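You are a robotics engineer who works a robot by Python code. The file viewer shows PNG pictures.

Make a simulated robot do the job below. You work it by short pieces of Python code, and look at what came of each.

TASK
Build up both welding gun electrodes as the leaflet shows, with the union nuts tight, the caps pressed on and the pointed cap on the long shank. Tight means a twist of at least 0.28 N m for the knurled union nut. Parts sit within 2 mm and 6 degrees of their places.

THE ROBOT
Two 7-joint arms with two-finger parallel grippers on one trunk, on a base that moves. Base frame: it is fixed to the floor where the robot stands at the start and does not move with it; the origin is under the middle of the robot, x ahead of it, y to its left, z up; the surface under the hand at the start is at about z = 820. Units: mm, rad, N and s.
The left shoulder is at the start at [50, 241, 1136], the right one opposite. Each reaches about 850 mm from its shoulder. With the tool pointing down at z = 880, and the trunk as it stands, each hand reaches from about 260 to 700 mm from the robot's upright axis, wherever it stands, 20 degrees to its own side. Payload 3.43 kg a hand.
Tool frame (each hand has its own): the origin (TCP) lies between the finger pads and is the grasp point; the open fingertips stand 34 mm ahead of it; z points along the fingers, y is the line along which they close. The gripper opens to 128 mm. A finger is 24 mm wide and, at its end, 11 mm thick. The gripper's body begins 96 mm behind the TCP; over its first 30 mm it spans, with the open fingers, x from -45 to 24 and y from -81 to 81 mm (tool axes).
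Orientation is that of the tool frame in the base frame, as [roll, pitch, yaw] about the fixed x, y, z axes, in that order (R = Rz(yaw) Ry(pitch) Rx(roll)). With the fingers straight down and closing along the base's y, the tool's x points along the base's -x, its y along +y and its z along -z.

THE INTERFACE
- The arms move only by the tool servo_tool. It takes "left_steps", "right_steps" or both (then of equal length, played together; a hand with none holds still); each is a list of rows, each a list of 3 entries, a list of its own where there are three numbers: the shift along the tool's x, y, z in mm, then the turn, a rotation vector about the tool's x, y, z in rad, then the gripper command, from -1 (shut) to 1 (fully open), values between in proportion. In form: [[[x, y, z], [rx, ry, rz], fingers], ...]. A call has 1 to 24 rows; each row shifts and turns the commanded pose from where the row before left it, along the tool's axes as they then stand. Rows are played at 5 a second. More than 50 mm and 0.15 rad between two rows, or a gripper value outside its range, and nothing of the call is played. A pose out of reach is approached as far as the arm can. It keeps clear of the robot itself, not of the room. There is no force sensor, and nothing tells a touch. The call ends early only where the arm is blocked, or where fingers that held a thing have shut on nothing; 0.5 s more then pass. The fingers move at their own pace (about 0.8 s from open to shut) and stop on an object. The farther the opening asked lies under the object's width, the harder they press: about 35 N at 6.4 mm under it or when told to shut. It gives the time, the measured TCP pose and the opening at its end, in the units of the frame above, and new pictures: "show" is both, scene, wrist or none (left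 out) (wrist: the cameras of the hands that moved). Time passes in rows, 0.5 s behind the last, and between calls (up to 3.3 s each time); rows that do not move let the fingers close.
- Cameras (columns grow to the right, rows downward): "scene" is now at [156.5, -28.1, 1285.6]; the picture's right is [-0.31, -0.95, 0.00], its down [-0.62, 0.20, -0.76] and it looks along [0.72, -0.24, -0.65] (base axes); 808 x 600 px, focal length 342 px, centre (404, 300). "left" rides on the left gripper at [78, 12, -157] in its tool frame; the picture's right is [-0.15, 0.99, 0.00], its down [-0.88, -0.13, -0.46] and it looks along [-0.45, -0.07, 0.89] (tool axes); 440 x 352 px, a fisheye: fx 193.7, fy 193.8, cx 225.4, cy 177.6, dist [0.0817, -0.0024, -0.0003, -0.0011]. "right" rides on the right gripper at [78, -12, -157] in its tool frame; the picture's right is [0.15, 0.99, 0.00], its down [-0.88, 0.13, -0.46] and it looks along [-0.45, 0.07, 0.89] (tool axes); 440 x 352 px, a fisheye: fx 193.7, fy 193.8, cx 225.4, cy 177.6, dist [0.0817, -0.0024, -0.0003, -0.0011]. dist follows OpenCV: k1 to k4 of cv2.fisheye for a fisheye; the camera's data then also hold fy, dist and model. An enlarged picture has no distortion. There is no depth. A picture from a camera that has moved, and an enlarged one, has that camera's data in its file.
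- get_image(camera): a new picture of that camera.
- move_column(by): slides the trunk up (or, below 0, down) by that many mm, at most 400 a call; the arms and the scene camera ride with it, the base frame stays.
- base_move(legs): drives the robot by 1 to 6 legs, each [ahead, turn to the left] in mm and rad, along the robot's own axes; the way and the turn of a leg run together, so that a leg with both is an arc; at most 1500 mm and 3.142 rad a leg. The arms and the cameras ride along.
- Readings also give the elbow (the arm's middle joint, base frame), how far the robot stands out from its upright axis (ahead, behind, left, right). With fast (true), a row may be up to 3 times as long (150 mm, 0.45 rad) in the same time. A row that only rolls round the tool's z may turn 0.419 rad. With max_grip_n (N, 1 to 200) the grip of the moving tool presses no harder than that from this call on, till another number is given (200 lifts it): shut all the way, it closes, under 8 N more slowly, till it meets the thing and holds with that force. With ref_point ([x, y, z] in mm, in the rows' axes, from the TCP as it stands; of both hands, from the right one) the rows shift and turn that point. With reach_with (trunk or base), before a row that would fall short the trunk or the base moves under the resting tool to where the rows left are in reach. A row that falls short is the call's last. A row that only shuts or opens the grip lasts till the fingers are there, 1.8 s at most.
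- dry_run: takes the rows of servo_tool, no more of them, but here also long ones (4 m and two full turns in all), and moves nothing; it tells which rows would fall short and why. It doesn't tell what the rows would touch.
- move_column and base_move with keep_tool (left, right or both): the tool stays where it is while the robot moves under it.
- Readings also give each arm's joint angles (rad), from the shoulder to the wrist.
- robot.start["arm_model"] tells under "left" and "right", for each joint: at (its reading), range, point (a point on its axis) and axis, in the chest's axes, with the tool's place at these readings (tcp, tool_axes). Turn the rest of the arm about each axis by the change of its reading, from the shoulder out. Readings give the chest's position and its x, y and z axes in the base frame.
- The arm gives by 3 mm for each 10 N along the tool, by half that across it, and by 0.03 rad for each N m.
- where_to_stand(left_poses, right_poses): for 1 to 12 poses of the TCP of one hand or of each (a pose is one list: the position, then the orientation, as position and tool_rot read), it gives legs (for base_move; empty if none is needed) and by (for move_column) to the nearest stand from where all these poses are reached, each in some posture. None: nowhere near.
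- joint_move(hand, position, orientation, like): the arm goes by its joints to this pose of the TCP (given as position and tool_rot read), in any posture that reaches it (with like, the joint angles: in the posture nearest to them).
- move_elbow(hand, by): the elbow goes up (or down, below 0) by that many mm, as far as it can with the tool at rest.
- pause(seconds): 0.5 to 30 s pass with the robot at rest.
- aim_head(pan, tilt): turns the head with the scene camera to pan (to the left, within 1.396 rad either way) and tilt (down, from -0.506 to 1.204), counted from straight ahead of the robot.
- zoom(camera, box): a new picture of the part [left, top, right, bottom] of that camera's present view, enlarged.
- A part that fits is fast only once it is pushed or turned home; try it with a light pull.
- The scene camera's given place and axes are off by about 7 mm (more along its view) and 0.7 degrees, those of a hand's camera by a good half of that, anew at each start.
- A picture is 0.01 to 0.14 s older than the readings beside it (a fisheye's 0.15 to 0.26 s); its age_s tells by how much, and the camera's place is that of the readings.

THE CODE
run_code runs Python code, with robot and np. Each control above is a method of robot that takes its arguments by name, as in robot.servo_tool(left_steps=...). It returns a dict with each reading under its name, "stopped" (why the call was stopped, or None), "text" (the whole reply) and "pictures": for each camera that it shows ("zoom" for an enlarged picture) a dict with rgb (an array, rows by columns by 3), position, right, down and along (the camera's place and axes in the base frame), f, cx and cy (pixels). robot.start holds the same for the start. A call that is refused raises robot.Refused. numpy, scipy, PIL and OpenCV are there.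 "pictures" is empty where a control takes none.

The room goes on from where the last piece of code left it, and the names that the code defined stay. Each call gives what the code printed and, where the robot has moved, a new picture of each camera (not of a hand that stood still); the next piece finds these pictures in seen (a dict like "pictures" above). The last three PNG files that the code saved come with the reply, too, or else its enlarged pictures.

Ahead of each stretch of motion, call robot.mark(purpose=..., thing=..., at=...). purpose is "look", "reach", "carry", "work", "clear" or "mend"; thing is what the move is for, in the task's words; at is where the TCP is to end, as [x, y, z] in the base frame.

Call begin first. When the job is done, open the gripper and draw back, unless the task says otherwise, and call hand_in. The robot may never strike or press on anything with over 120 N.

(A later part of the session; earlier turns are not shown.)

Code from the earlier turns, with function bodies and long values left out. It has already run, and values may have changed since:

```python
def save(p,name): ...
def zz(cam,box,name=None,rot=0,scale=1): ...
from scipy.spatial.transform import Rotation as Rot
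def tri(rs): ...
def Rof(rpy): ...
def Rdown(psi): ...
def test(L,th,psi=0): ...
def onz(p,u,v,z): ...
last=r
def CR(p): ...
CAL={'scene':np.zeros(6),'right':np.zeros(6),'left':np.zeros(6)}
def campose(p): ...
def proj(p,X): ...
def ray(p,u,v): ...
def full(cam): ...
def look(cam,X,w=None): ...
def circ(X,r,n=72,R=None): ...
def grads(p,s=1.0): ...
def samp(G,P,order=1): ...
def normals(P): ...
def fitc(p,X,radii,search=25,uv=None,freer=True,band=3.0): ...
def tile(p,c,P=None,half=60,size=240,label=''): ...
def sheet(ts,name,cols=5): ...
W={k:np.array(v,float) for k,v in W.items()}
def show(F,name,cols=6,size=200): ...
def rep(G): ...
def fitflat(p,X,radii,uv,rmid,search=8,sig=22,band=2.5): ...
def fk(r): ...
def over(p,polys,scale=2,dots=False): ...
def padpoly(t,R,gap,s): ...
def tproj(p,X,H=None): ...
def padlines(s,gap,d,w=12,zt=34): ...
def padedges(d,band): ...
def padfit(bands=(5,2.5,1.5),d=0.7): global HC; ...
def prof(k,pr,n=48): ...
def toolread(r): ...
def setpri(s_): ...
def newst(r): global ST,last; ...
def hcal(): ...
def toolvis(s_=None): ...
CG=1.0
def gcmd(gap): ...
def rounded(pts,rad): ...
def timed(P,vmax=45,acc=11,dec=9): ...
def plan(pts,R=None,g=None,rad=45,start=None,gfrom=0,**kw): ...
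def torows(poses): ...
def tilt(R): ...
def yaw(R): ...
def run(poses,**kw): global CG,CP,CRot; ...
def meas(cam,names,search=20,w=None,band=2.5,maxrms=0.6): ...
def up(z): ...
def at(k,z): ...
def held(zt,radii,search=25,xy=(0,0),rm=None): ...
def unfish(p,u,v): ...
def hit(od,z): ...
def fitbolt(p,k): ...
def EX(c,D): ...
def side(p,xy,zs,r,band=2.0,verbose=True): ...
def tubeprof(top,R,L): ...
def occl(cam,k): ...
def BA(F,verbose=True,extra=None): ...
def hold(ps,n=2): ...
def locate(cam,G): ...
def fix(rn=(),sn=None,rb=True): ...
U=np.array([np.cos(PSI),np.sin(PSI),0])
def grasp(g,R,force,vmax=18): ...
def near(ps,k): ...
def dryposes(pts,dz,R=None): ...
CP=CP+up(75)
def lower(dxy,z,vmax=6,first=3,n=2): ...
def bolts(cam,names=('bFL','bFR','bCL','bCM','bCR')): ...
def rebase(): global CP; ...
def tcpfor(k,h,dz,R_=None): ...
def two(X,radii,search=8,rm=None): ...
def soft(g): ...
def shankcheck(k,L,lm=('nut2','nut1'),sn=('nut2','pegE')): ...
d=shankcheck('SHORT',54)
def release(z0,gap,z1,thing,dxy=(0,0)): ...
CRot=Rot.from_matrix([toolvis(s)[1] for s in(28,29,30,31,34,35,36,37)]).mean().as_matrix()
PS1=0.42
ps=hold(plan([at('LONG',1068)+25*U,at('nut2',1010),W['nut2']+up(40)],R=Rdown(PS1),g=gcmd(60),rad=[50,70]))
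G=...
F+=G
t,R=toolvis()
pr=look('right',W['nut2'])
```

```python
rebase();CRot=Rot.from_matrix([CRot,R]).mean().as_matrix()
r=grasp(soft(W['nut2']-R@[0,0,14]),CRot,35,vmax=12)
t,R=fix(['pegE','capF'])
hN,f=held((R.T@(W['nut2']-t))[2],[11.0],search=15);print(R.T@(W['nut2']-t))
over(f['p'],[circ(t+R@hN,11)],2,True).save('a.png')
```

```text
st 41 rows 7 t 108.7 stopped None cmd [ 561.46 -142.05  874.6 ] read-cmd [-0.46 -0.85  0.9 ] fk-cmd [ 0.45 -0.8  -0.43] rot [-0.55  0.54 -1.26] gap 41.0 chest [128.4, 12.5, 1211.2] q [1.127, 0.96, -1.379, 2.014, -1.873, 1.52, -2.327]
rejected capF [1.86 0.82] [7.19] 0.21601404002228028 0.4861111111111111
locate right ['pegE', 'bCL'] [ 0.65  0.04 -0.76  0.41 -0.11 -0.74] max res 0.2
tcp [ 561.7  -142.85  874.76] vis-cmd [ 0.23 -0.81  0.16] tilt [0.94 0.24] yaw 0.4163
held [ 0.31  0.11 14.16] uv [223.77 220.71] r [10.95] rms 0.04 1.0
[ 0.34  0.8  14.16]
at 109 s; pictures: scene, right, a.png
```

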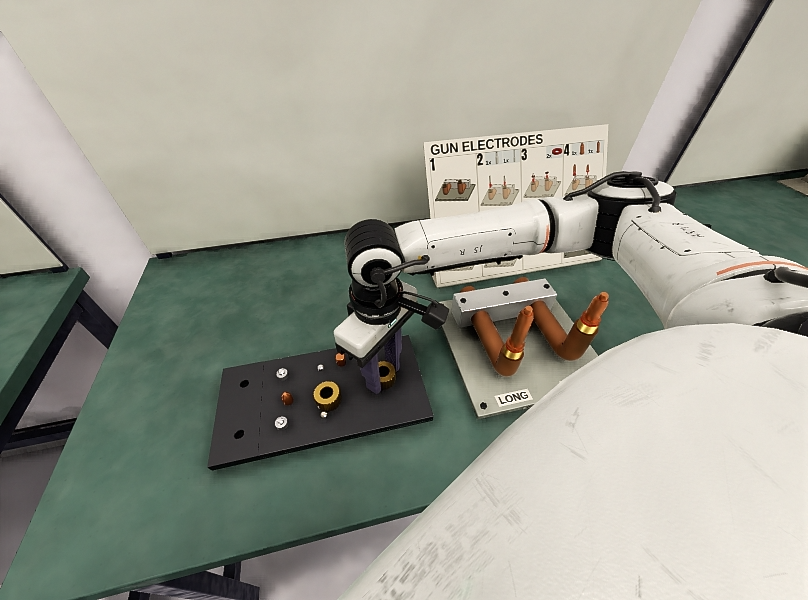

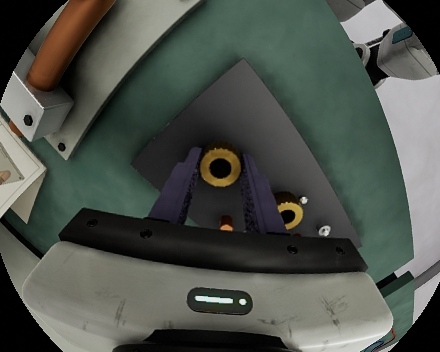

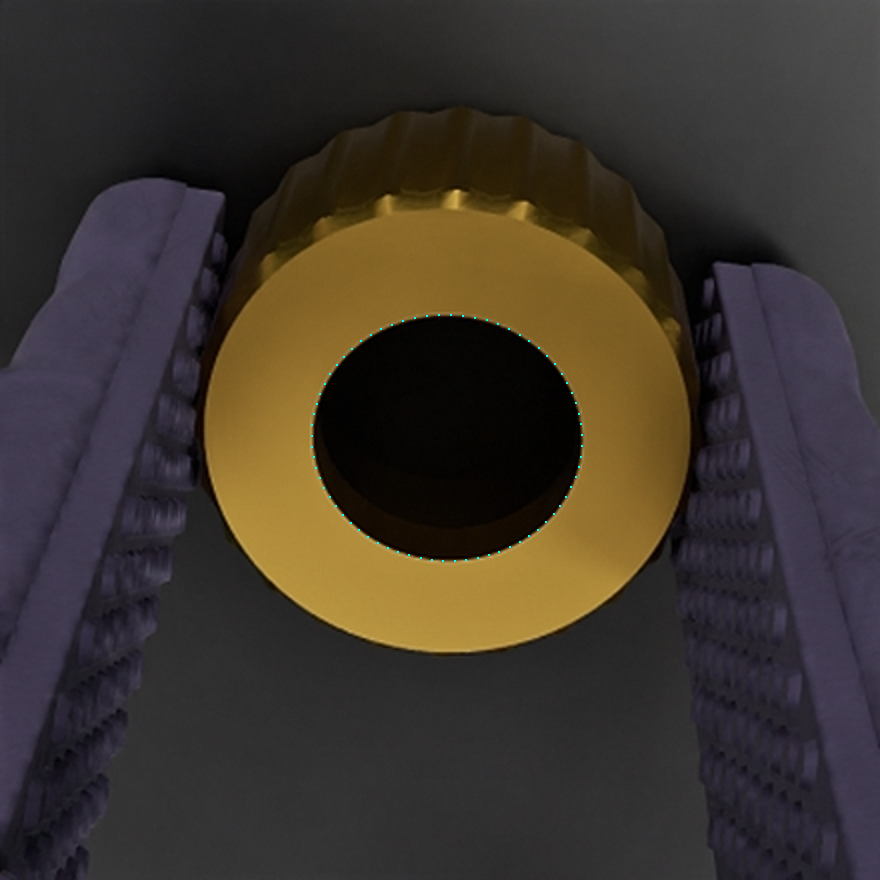

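```python
rebase();CRot=Rot.from_matrix([CRot,R]).mean().as_matrix()
e=tcpfor('LONG',hN,87.5+16)
robot.mark(purpose="carry",thing="union nut",at=list(tcpfor('LONG',hN,20)))
ps=hold(plan([np.r_[CP[:2],1030],e+up(42),e],rad=[80,22]))
dr=robot.dry_run(right_steps=torows(ps))['text'];print(len(ps),dr);assert dr.startswith('every')
for q in ps[-9:]: print(q[0]-e)
r=run(ps)
def nutcheck(k,lm,zt=None):
    t,R=fix(lm,['pegE','capP'])
    h,f=held(hN[2],[11.0],search=6);c=t+R@h;d=c-W[k];print('nut-'+k,d)
    ov=[circ(c,11),circ(c,20),circ(W[k]+up(87.5 if k=='LONG' else 57.5),4.63,24),circ(W[k],13.3)]
    over(look('right',c+up(5),90),ov,2,True).save('a.png');psn=look('scene',c);tile(psn,proj(psn,c)[0],proj(psn,np.vstack(ov)),half=220,size=900).save('b.png')
    return d
d=nutcheck('LONG',['nut1','pegE'])
Y,fs=two(W['SHORT']+up(57.5),[4.63],search=10)
```

```text
15 every row is in reach
[ 58.04 107.66  13.21]
[37.5  69.57 23.4 ]
[18.99 35.22 32.58]
[ 4.44  8.24 37.24]
[ 0.    0.   18.69]
[0.   0.   4.96]
[0. 0. 0.]
[0. 0. 0.]
[0. 0. 0.]
st 42 rows 15 t 111.8 stopped None cmd [ 462.56 -326.76 1037.18] read-cmd [ 3.64 -1.04 -0.68] fk-cmd [ 3.58 -0.82 -0.37] rot [-0.14 -0.48 -0.09] gap 41.0 chest [128.5, 12.5, 1211.3] q [1.389, 1.77, -1.159, 2.344, -1.382, 1.71, -2.77]
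locate right ['nut1', 'pegE', 'bFL', 'bFR', 'bCM', 'bCR'] [-0.49  0.17  0.41 -0.66  0.63  0.11] max res 2.6
locate scene ['pegE', 'capP', 'bFL', 'bCL', 'bCM'] [ 0.18  0.1   0.16 -0.14  0.44  0.02] max res 0.5
tcp [ 465.61 -327.72 1036.85] vis-cmd [ 3.05 -0.96 -0.34] tilt [ 1.  -0.5] yaw 0.4173
held [ 0.31  0.11 14.16] uv [223.78 220.74] r [10.95] rms 0.09 0.9861111111111112
nut-LONG [  3.06  -0.97 103.16]
two: off [ 1.17 -0.26  0.1 ] miss [0.02 0.02] [(array([4.67]), np.float64(0.39), np.float64(0.89)), (array([4.63]), np.float64(0.14), np.float64(0.99))]
at 112 s; pictures: scene, right, a.png, b.png
```

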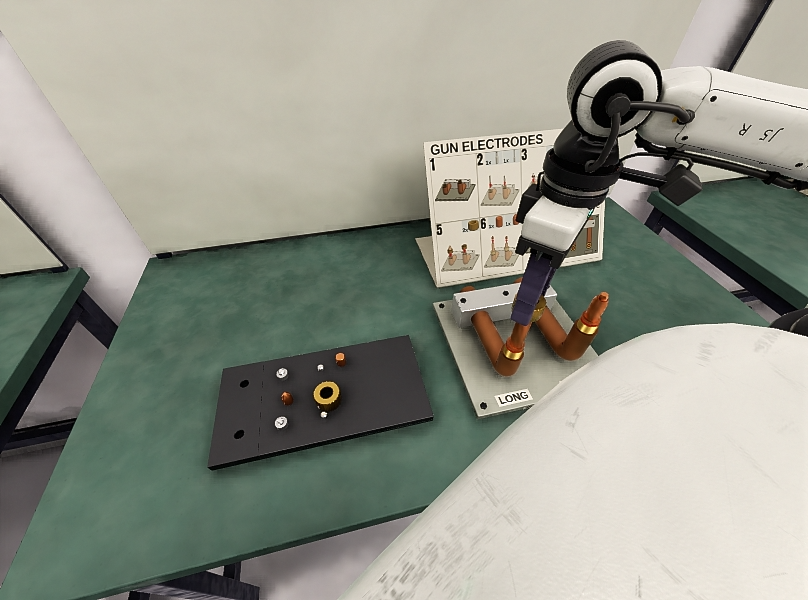

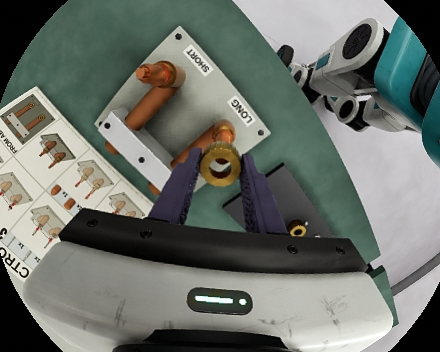

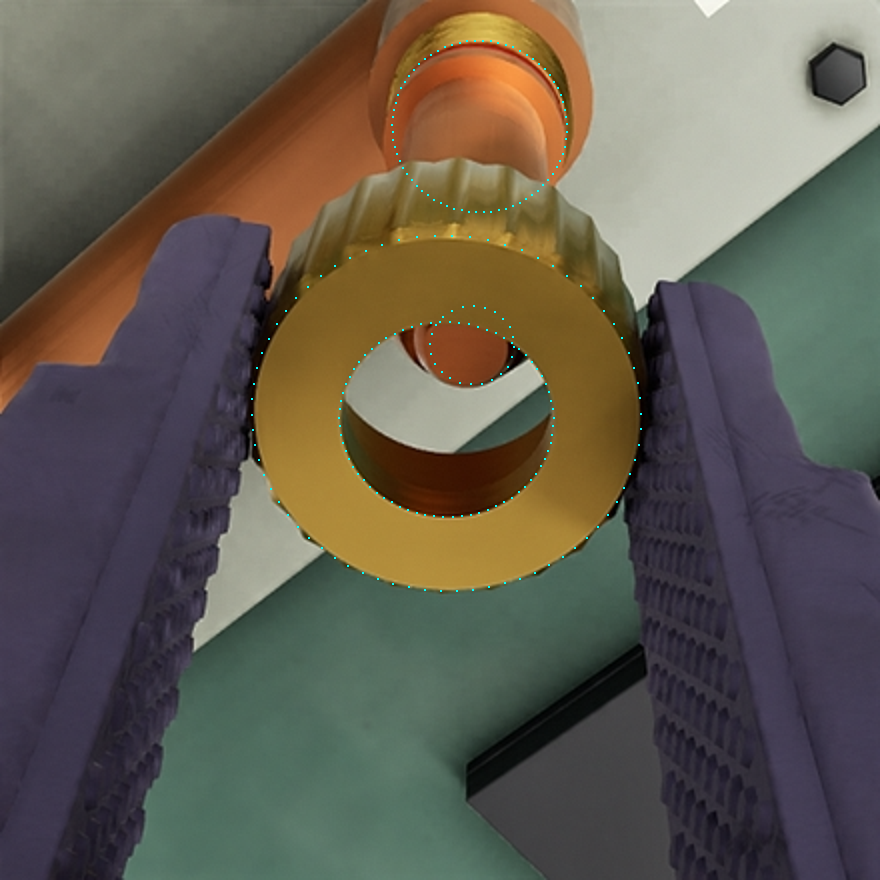

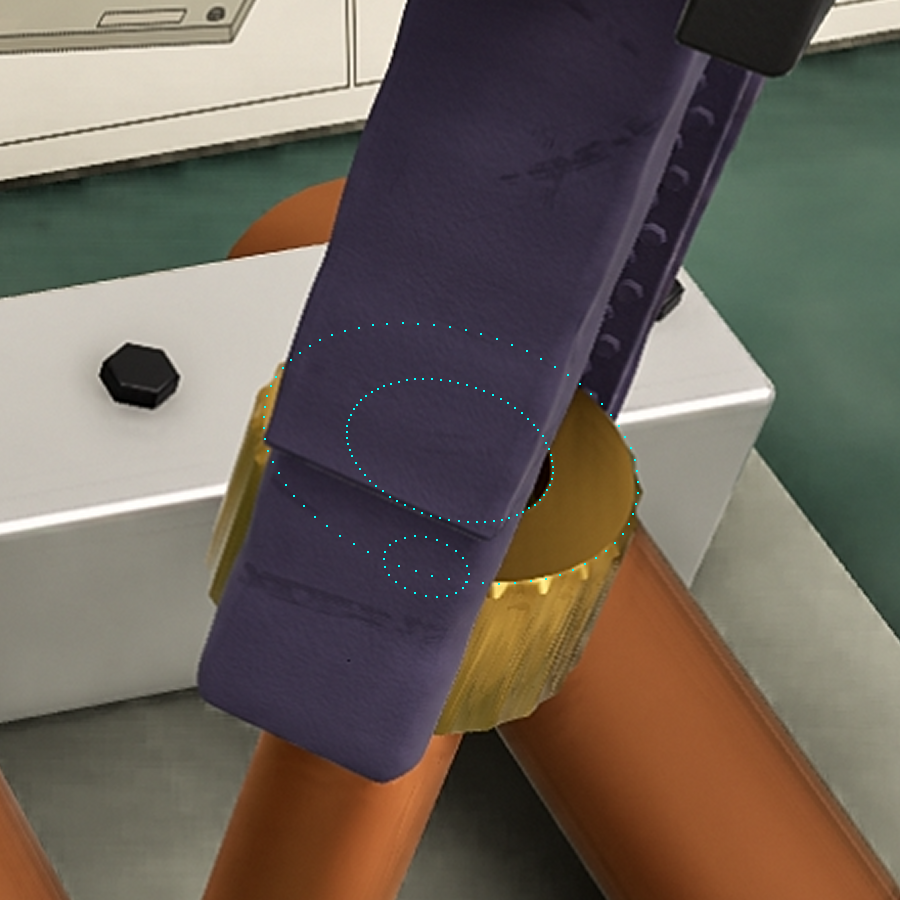

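```python
rebase()
r=lower([-2.3,0.55],CP[2]-d[2]+84,vmax=7,first=4)
d=nutcheck('LONG',['nut1','pegE'])
if np.linalg.norm(d[:2]-[.3,-.25])<1.8:
    rebase()
    r=lower(-0.75*(d[:2]-[.25,-.2]),CP[2]-d[2]+37,vmax=8,first=2)
    d=nutcheck('LONG',['nut1','pegE'])
```

```text
st 43 rows 8 t 113.5 stopped None cmd [ 463.31 -327.17 1017.68] read-cmd [-3.31  0.87  0.72] fk-cmd [-2.11  0.9   1.24] rot [-0.4  -0.46  0.24] gap 41.0 chest [128.5, 12.4, 1211.3] q [1.356, 1.794, -1.201, 2.375, -1.424, 1.646, -2.77]
rejected nut1 [ 0.47 -1.07] [11.57] 0.2598381623498071 0.2916666666666667
locate right ['pegE', 'bFL', 'bFR', 'bCM', 'bCR'] [ 0.65  0.35  0.65 -0.49  0.08 -1.3 ] max res 1.0
locate scene ['pegE', 'capP', 'bFL', 'bCL'] [ 0.16  0.16  0.14 -0.14  0.4   0.04] max res 0.4
tcp [ 460.69 -326.12 1019.03] vis-cmd [-2.62  1.05  1.35] tilt [ 1.52 -0.58] yaw 0.4163
held [ 0.3   0.11 14.16] uv [223.78 220.76] r [10.95] rms 0.22 1.0
nut-LONG [-1.86  0.63 85.35]
at 114 s; pictures: scene, right, a.png, b.png
```

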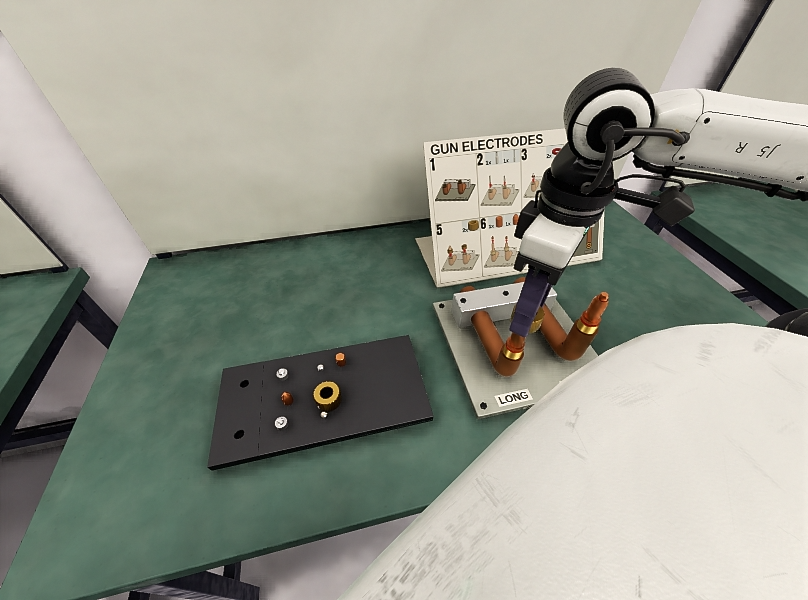

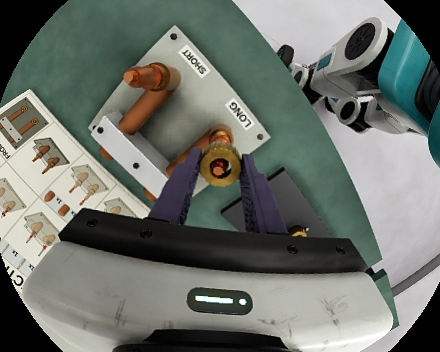

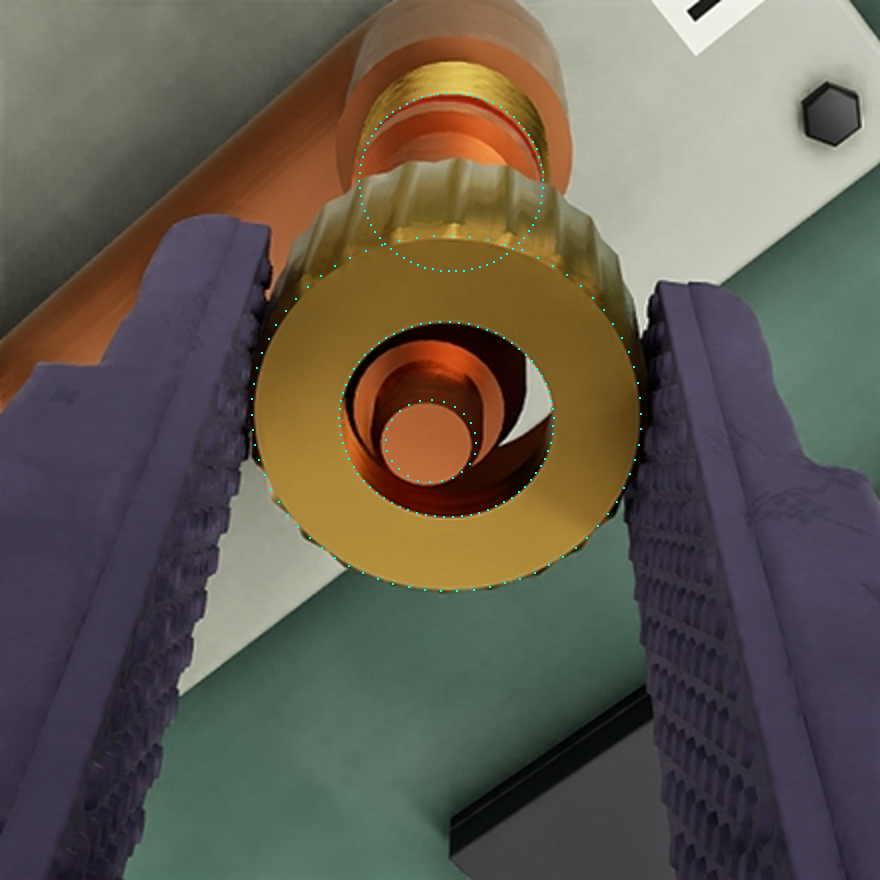

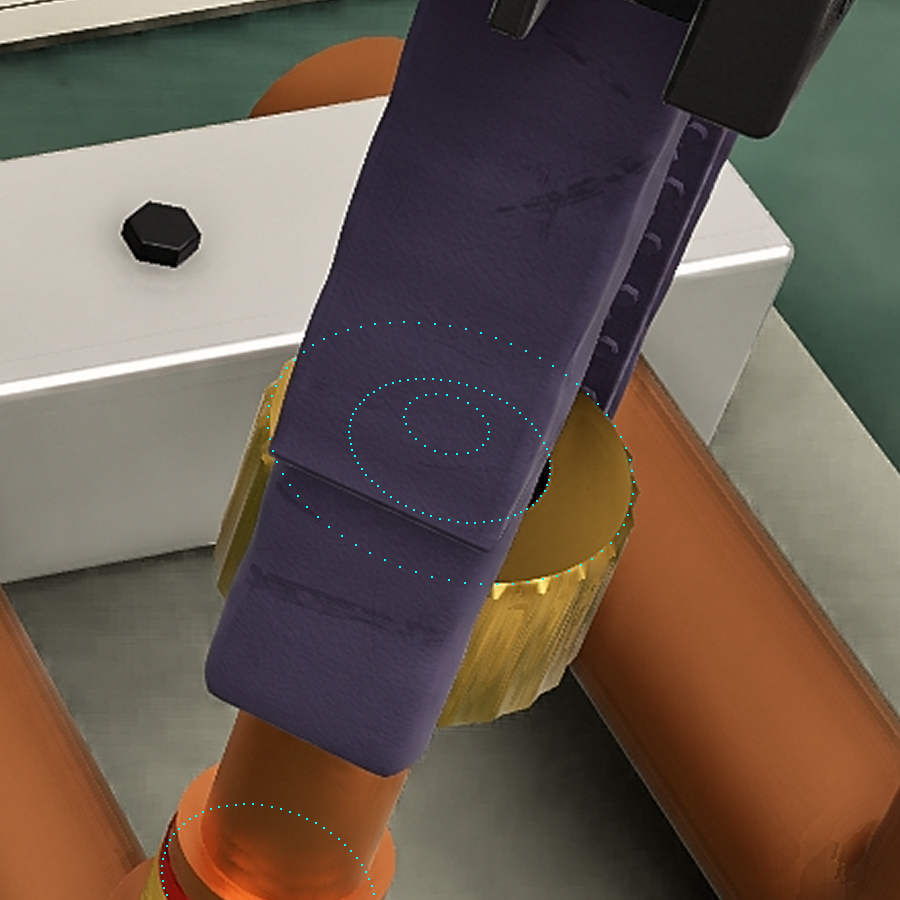

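```python
CUM=np.array([1.75,-1.86,-0.93])
def rebase():
    global CP,CUM
    t=toolvis()[0];CUM=CUM+t-CP;CP=t;print('cum',CUM)
rebase()
r=lower([2.0,-0.6],CP[2]-d[2]+37,vmax=7,first=1.2)
d=nutcheck('LONG',['nut1','pegE'])
```

```text
cum [-0.87 -0.81  0.42]
st 44 rows 13 t 116.2 stopped None cmd [ 462.69 -326.72  970.68] read-cmd [ 0.61 -0.58 -0.28] fk-cmd [ 0.73 -0.03 -0.97] rot [ 0.08 -0.16 -0.59] gap 41.0 chest [128.5, 12.5, 1211.3] q [1.255, 1.796, -1.316, 2.379, -1.562, 1.482, -2.772]
rejected nut1 [-22.62 -15.78] [9.77] 0.7477723978020444 0.3611111111111111
rejected pegE [11.94 -4.65] [3.] 9.070597897427605e-10 0.013888888888888888
locate right ['bFL', 'bFR', 'bCM', 'bCR'] [-0.22  0.03 -0.56  1.14  0.1   0.15] max res 1.2
locate scene ['pegE', 'capP', 'bFL', 'bCL', 'bBL'] [-0.03  0.06  0.02 -0.13 -0.    0.21] max res 0.7
tcp [ 463.06 -327.08  969.88] vis-cmd [ 0.37 -0.36 -0.8 ] tilt [1.21 1.53] yaw 0.4169
held [ 0.28  0.12 14.16] uv [223.83 220.89] r [10.98] rms 0.24 0.6805555555555556
nut-LONG [ 0.52 -0.27 36.2 ]
at 116 s; pictures: scene, right, a.png, b.png
```

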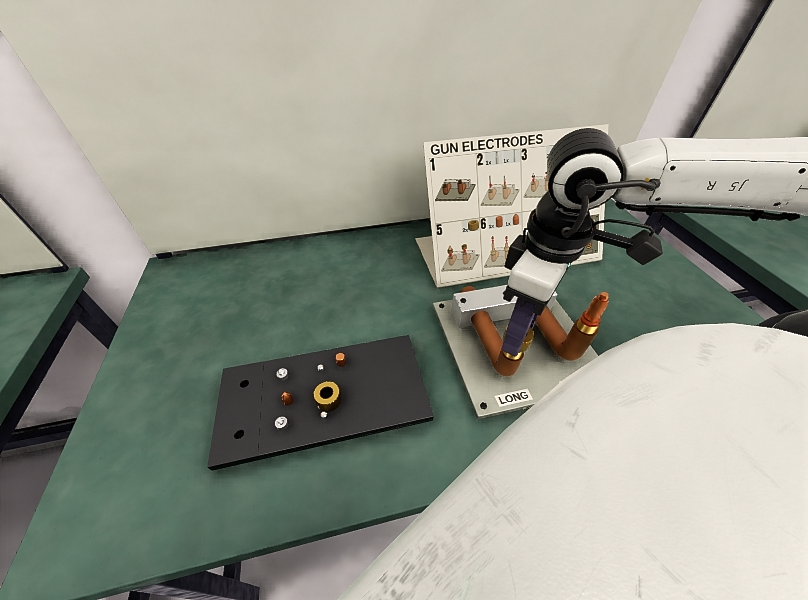

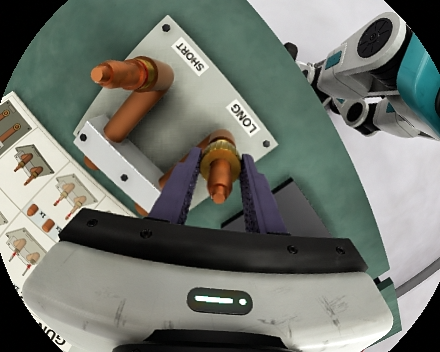

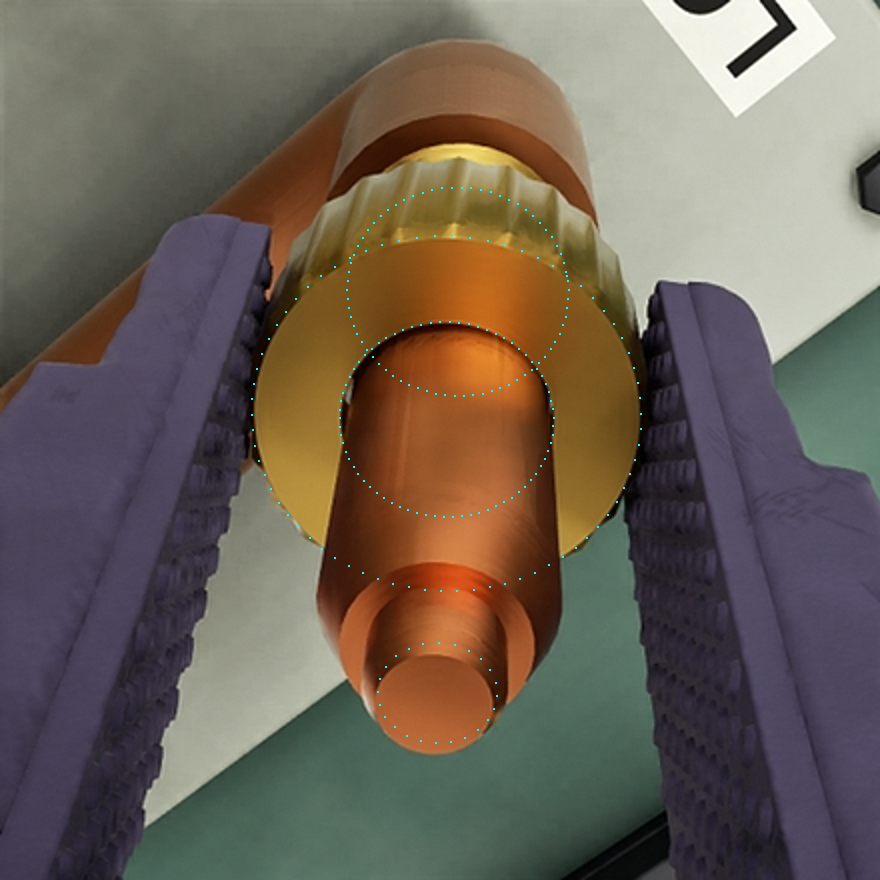

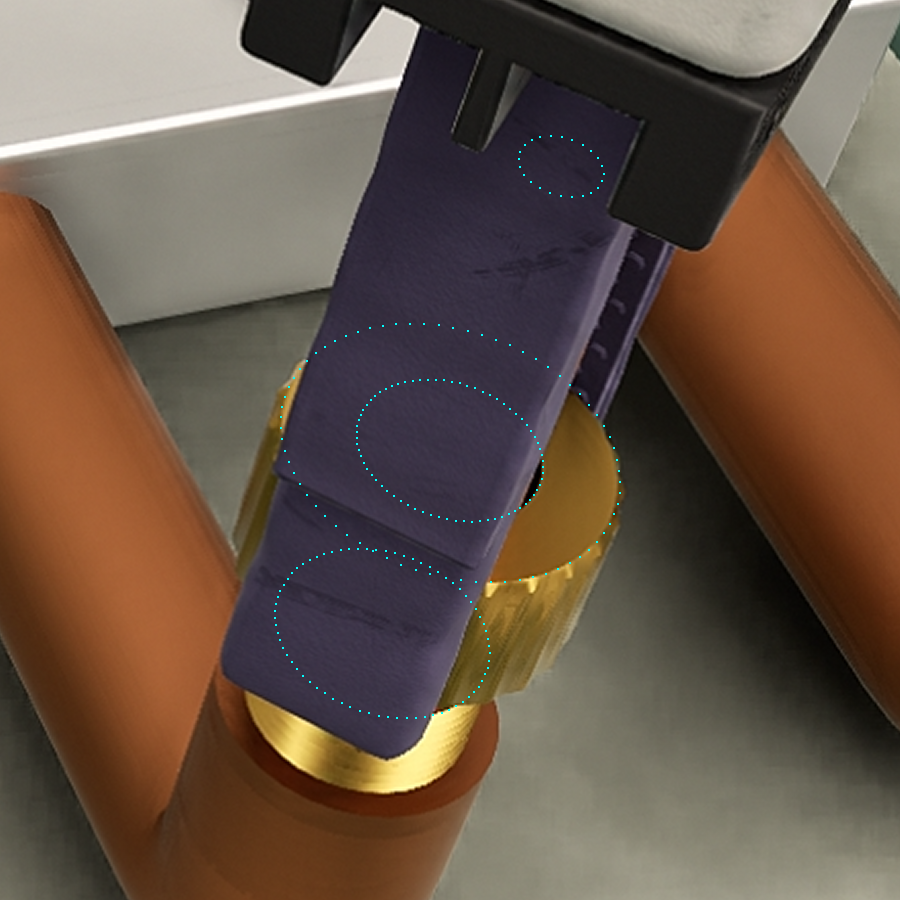

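```python
rebase()
r=lower([-0.35,0.2],CP[2]-d[2]+17,vmax=4,first=2)
d=nutcheck('LONG',[])
```

```text
cum [-0.5  -1.16 -0.38]
st 45 rows 9 t 118.1 stopped None cmd [ 462.71 -326.88  950.68] read-cmd [0.99 0.48 7.32] fk-cmd [-1.05 -0.15  6.17] rot [ 0.36 -1.65  0.33] gap 41.0 chest [126.6, 12.4, 1211.3] q [1.225, 1.792, -1.344, 2.377, -1.6, 1.438, -2.77]
locate right ['bFL', 'bFR', 'bCM', 'bCR'] [-0.91 -0.34 -0.87 -0.5   1.55 -0.91] max res 0.5
locate scene ['pegE', 'capP', 'bFL', 'bCL'] [ 0.27  0.14  0.18 -0.12  0.49  0.02] max res 0.5
tcp [ 462.58 -326.89  957.01] vis-cmd [-0.13 -0.01  6.33] tilt [1.24 0.17] yaw 0.4167
held [ 0.34  0.12 14.16] uv [223.87 220.6 ] r [10.97] rms 0.15 0.5972222222222222
nut-LONG [-0.   -0.12 23.33]
at 118 s; pictures: scene, right, a.png, b.png
```

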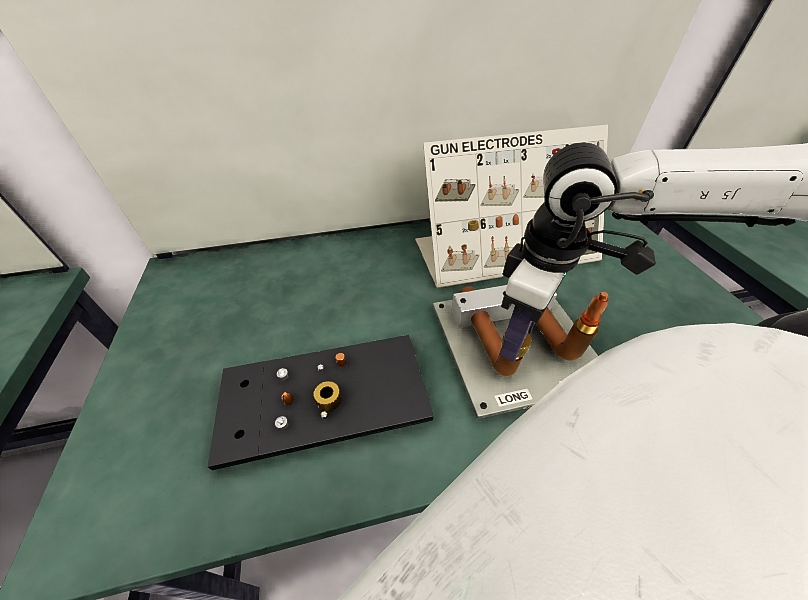

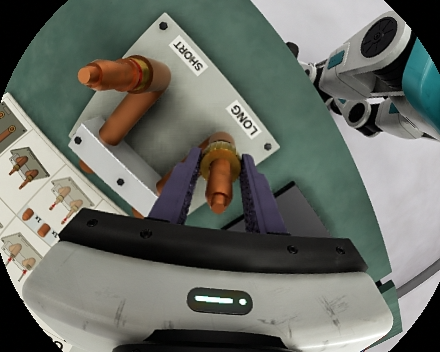

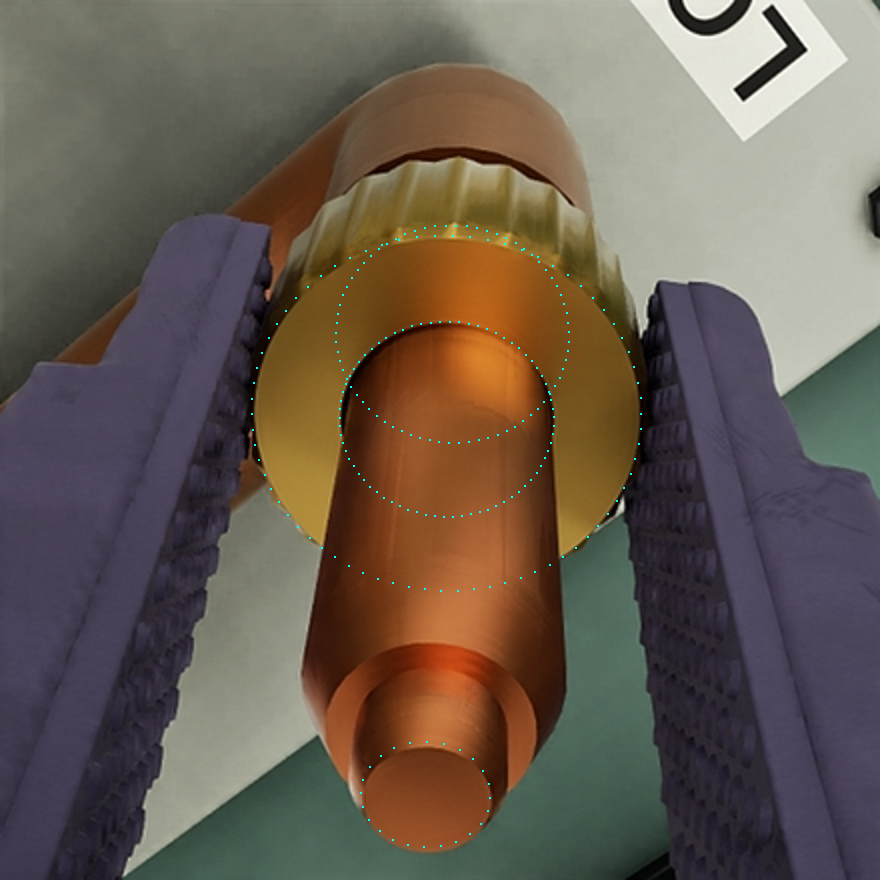

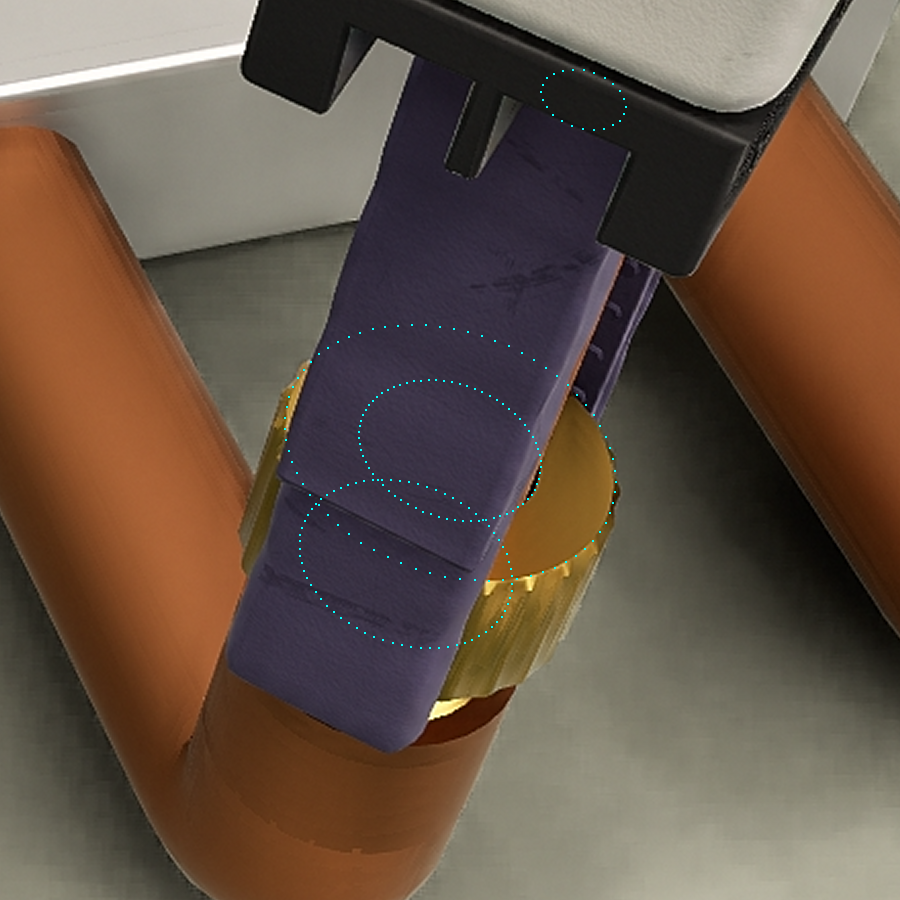

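```python
def roll(a,dz=0,c=(0,0),g=None,start=None,vmax=0.4,acc=0.15,dec=0.12):
    """turn about the tool's z through tool point c; a>0 is clockwise from above"""
    p0,R0,g0=start or (CP,CRot,CG);c=np.r_[c[:2],0.]
    _,u=timed(np.array([[0,0,0],[abs(a),0,0.]]),vmax=vmax,acc=acc,dec=dec);out=[]
    for x in u:
        Rq=R0@Rot.from_rotvec([0,0,a*x]).as_matrix();out.append((p0+R0@c-Rq@c+up(dz*x),Rq,g0 if g is None else g))
    return out
print(last['text'].split('right joints allow')[1].split('\n')[0])
print(robot.dry_run(right_steps=torows(roll(5.6,1,hN)))['text'])
robot.mark(purpose="work",thing="union nut",at=list(tcpfor('LONG',hN,15)))
r=run(hold(roll(3.0,2,hN),1))
d=nutcheck('LONG',[])
```

```text
a turn about the tool's z of: [5.76, -0.175]
every row is in reach
st 46 rows 12 t 120.7 stopped None cmd [ 462.06 -326.99  952.68] read-cmd [-0.86  0.39  4.02] fk-cmd [ 0.47 -1.4   3.31] rot [-0.62  1.48  1.49] gap 41.0 chest [128.0, 11.6, 1212.3] q [1.271, 1.789, -1.391, 2.375, -1.607, 1.447, 0.229]
locate right ['bFL', 'bCL', 'bCM', 'bCR'] [-0.57  1.39 -0.78 -0.94 -0.51 23.22] max res 2.1
locate scene ['pegE', 'capP', 'bFL', 'bCL', 'bCM'] [ 0.19  0.18  0.16 -0.16  0.39 -0.08] max res 0.5
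tcp [ 461.82 -326.81  955.93] vis-cmd [-0.24  0.18  3.25] tilt [ 0.2  -1.25] yaw -2.558
held [ 0.34  0.11 14.16] uv [223.85 220.57] r [10.97] rms 0.35 0.5555555555555556
nut-LONG [-0.08  0.05 22.25]
at 121 s; pictures: scene, right, a.png, b.png
```

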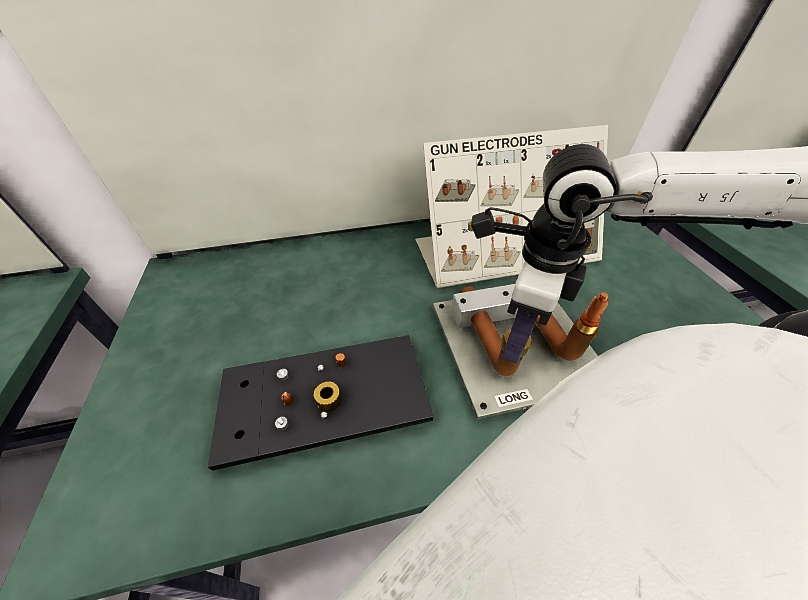

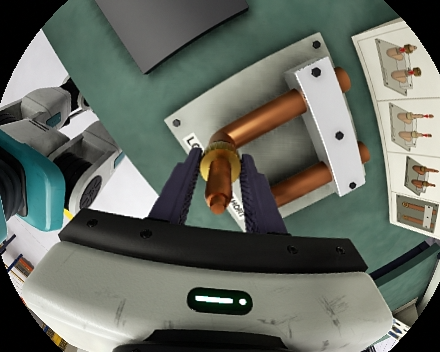

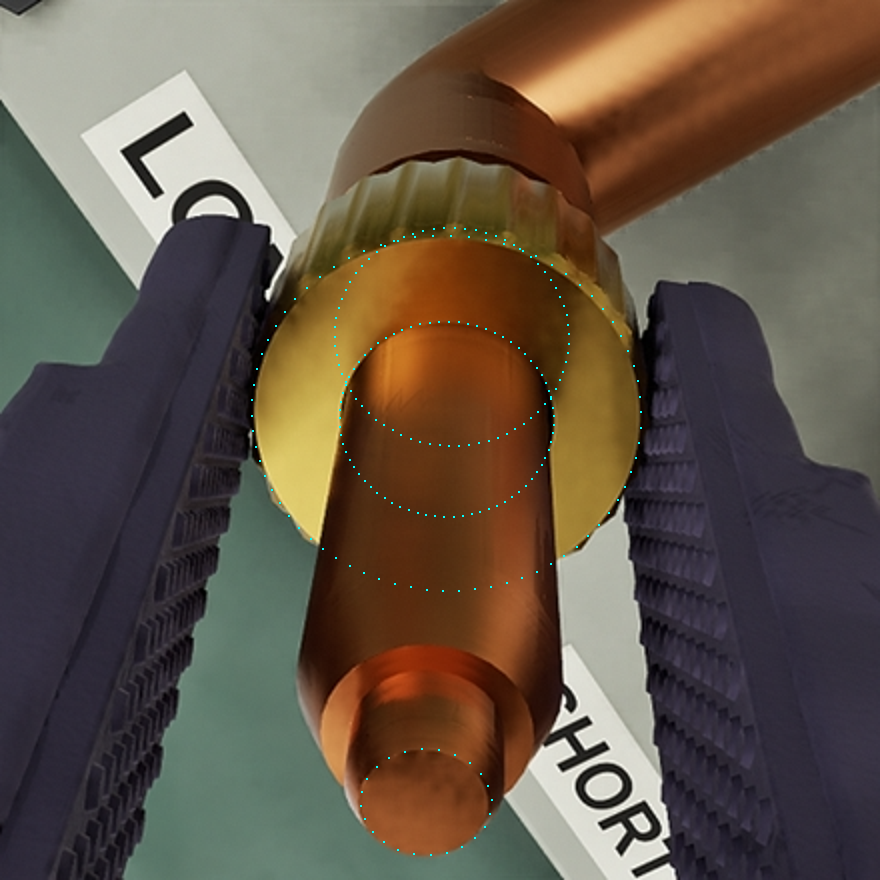

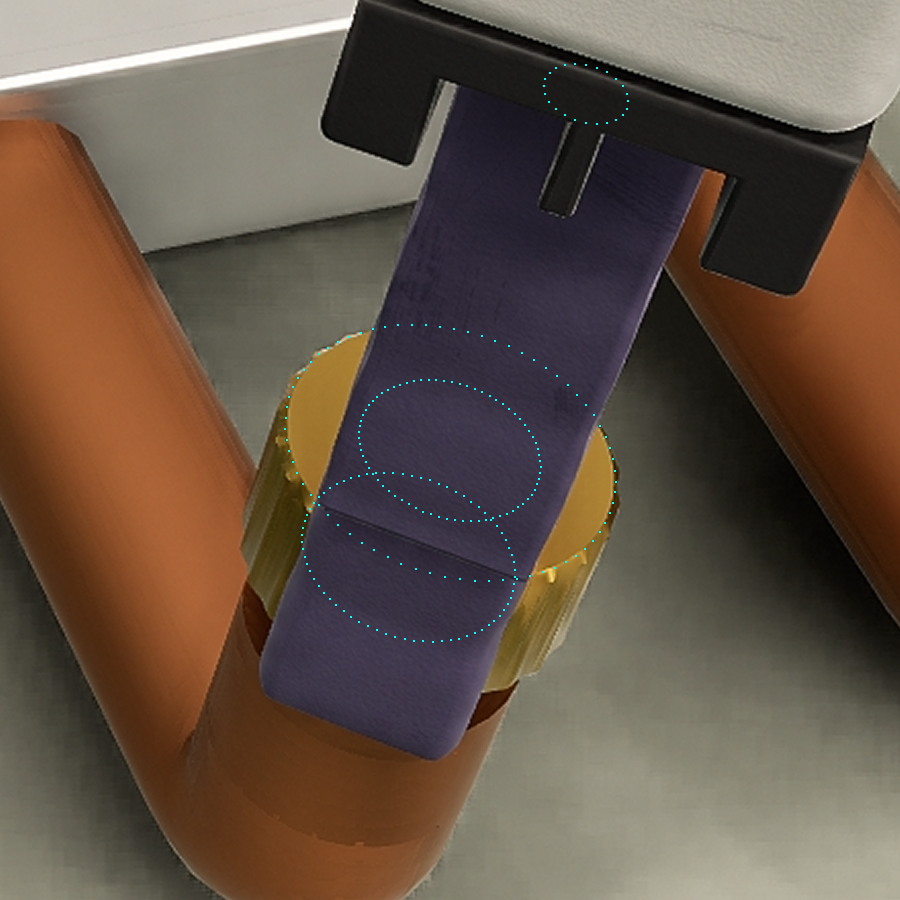

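```python
r=run(hold(roll(2.65,0,hN),2))
d=nutcheck('LONG',[])
```

```text
st 47 rows 12 t 123.1 stopped None cmd [ 462.62 -326.69  952.68] read-cmd [-1.12  0.99  1.72] fk-cmd [-0.41 -1.07  1.99] rot [-0.68  1.77 -4.15] gap 41.0 chest [127.8, 11.3, 1211.9] q [1.272, 1.785, -1.395, 2.375, -1.609, 1.447, 2.887]
locate right ['bFR', 'bCL', 'bCM', 'bCR'] [ 0.66 -0.73  0.64 -1.02 -1.3   1.11] max res 1.2
locate scene ['pegE', 'capP', 'bFL', 'bBL'] [-0.03  0.16 -0.06 -0.23 -0.05  0.25] max res 0.7
tcp [ 462.28 -326.56  955.01] vis-cmd [-0.34  0.13  2.33] tilt [ 0.68 -1.4 ] yaw 1.0475
held [ 0.33  0.12 14.16] uv [223.86 220.61] r [10.98] rms 0.12 0.5694444444444444
nut-LONG [-0.22 -0.02 21.33]
at 123 s; pictures: scene, right, a.png, b.png
```

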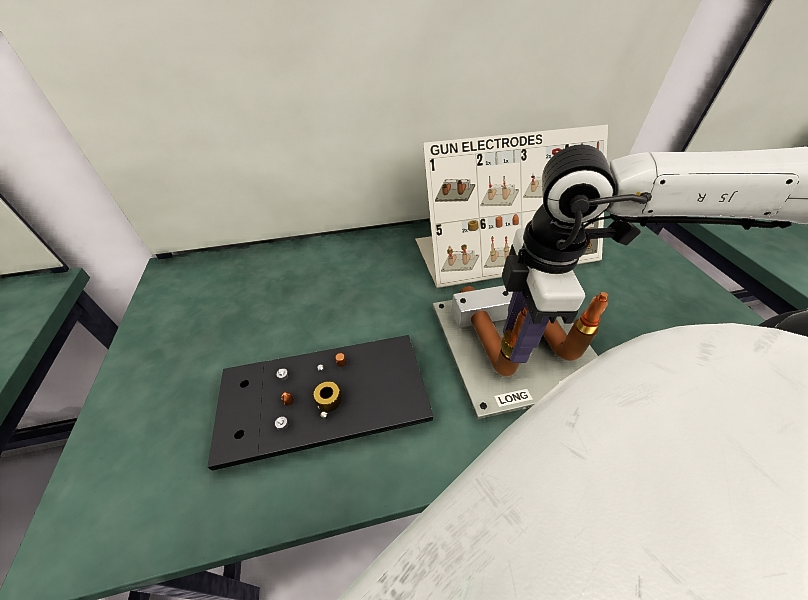

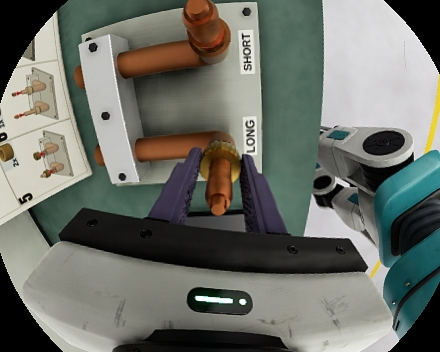

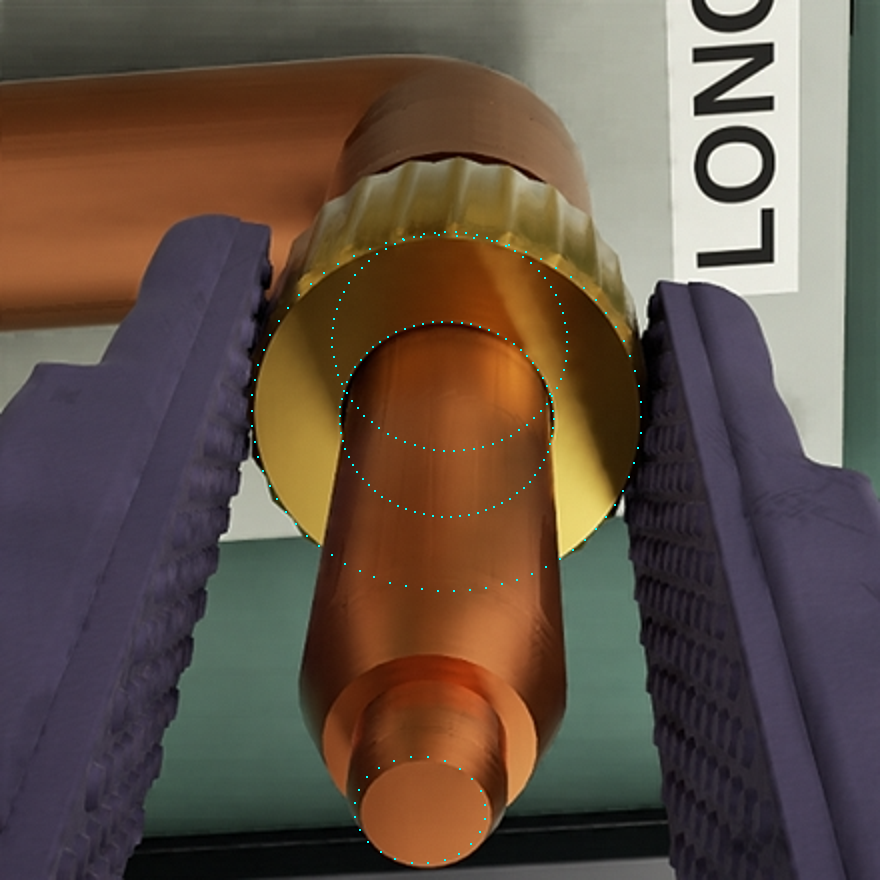

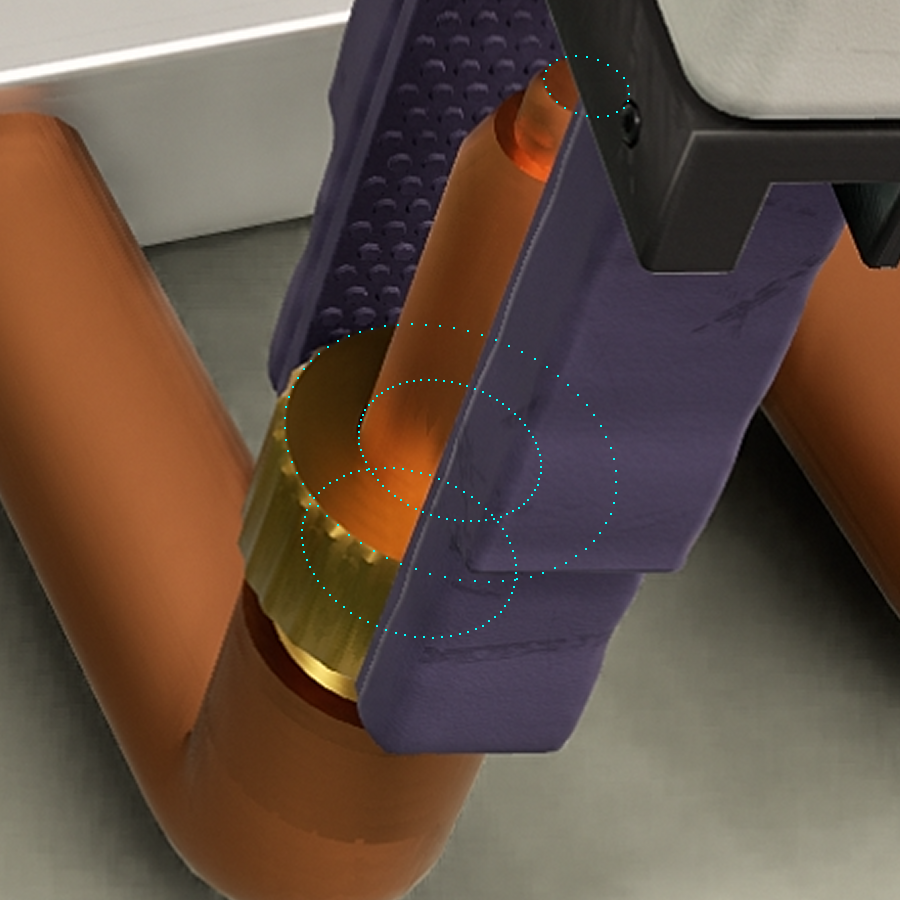

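```python
def lag(r): return Rot.from_matrix(toolread(r)[1]@CRot.T).as_rotvec()[2]
def regrip(k,back,xy,z,force=22):
    ps=[(CP,CRot,gcmd(54))];rr=roll(-back,start=ps[-1],vmax=0.415,acc=0.2,dec=0.16);tg=np.r_[xy,z]
    ps+=[(CP+(tg-CP)*min(1,(i+1)/5),q[1],q[2]) for i,q in enumerate(rr)];ps+=[ps[-1],(ps[-1][0],ps[-1][1],-1)]
    return run(ps,max_grip_n=force)
def nutz(k):
    t,R=fix([],['pegE','capP'])
    o=W[k]+up(18);p=look('right',o,90);f=fitc(p,o,[11.0,20.0],search=20,band=2);oo,dd=ray(p,*f['uv'])
    Y,e=tri([(oo,dd),(W[k],np.array([0,0,1.]))]);print('nut top',Y-W[k],np.array(e),f['r'],'in tool',R.T@(Y-t));return p,R.T@(Y-t)
r=regrip('LONG',5.75,W['LONG'][:2]+[0.3,0],954.0)
p0,hN=nutz('LONG')
for a in(2.9,2.85):
    r=run(hold(roll(a,-a/np.pi),1))
    if r['stopped'] or lag(r)>0.012: print('resists');break
p1,_=nutz('LONG')
sheet([over(p0,[],1.6),over(p1,[],1.6)],'a.png')
```

```text
st 48 rows 20 t 128.5 stopped None cmd [ 462.54 -326.79  954.  ] read-cmd [-0.34  0.09 -0.5 ] fk-cmd [-1.85 -1.82 -0.64] rot [ 2.13 -1.98  2.45] gap 41.1 chest [127.4, 10.7, 1211.3] q [1.211, 1.798, -1.346, 2.381, -1.607, 1.422, -2.873]
locate right ['bFL', 'bFR', 'bCM', 'bCR'] [-0.25 -0.71  0.58  0.69 -0.06 -0.87] max res 1.0
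locate scene ['pegE', 'capP', 'bFL', 'bCL', 'bCM'] [ 0.29  0.17  0.09 -0.25  0.49 -0.05] max res 0.5
tcp [ 462.   -327.36  954.11] vis-cmd [-0.54 -0.57  0.11] tilt [3.18 3.13] yaw 0.5189
nut top [ 0.07 -0.11 21.25] [0.13 0.13] [11.17 20.1 ] in tool [-0.45  0.24 13.34]
st 49 rows 12 t 131.7 stopped None cmd [ 462.54 -326.79  953.08] read-cmd [-0.04  0.19 -0.68] fk-cmd [-0.62 -1.47 -0.28] rot [-0.32  1.82  0.34] gap 41.1 chest [127.5, 10.4, 1211.1] q [1.262, 1.785, -1.389, 2.377, -1.613, 1.442, 0.035]
st 50 rows 12 t 134.3 stopped None cmd [ 462.54 -326.79  952.17] read-cmd [-0.84 -1.51  1.13] fk-cmd [ 0.39 -0.58  0.35] rot [-0.35  2.13 -1.65] gap 41.1 chest [128.9, 11.6, 1212.1] q [1.264, 1.787, -1.396, 2.377, -1.616, 1.438, 2.885]
locate right ['bFR', 'bCL', 'bCM', 'bCR'] [ 0.83  0.91 -1.15 -0.46 -0.59  7.4 ] max res 1.1
locate scene ['pegE', 'capP', 'bFL', 'bCL', 'bBL'] [ 0.    0.09 -0.03 -0.14  0.04  0.16] max res 0.8
tcp [ 462.1  -327.21  952.13] vis-cmd [-0.44 -0.42 -0.04] tilt [-0.39 -0.5 ] yaw 1.0563
nut top [-0.03  0.02 19.3 ] [0.04 0.04] [11.07 19.94] in tool [-0.45  0.12 13.31]
at 134 s; pictures: scene, a.png
```

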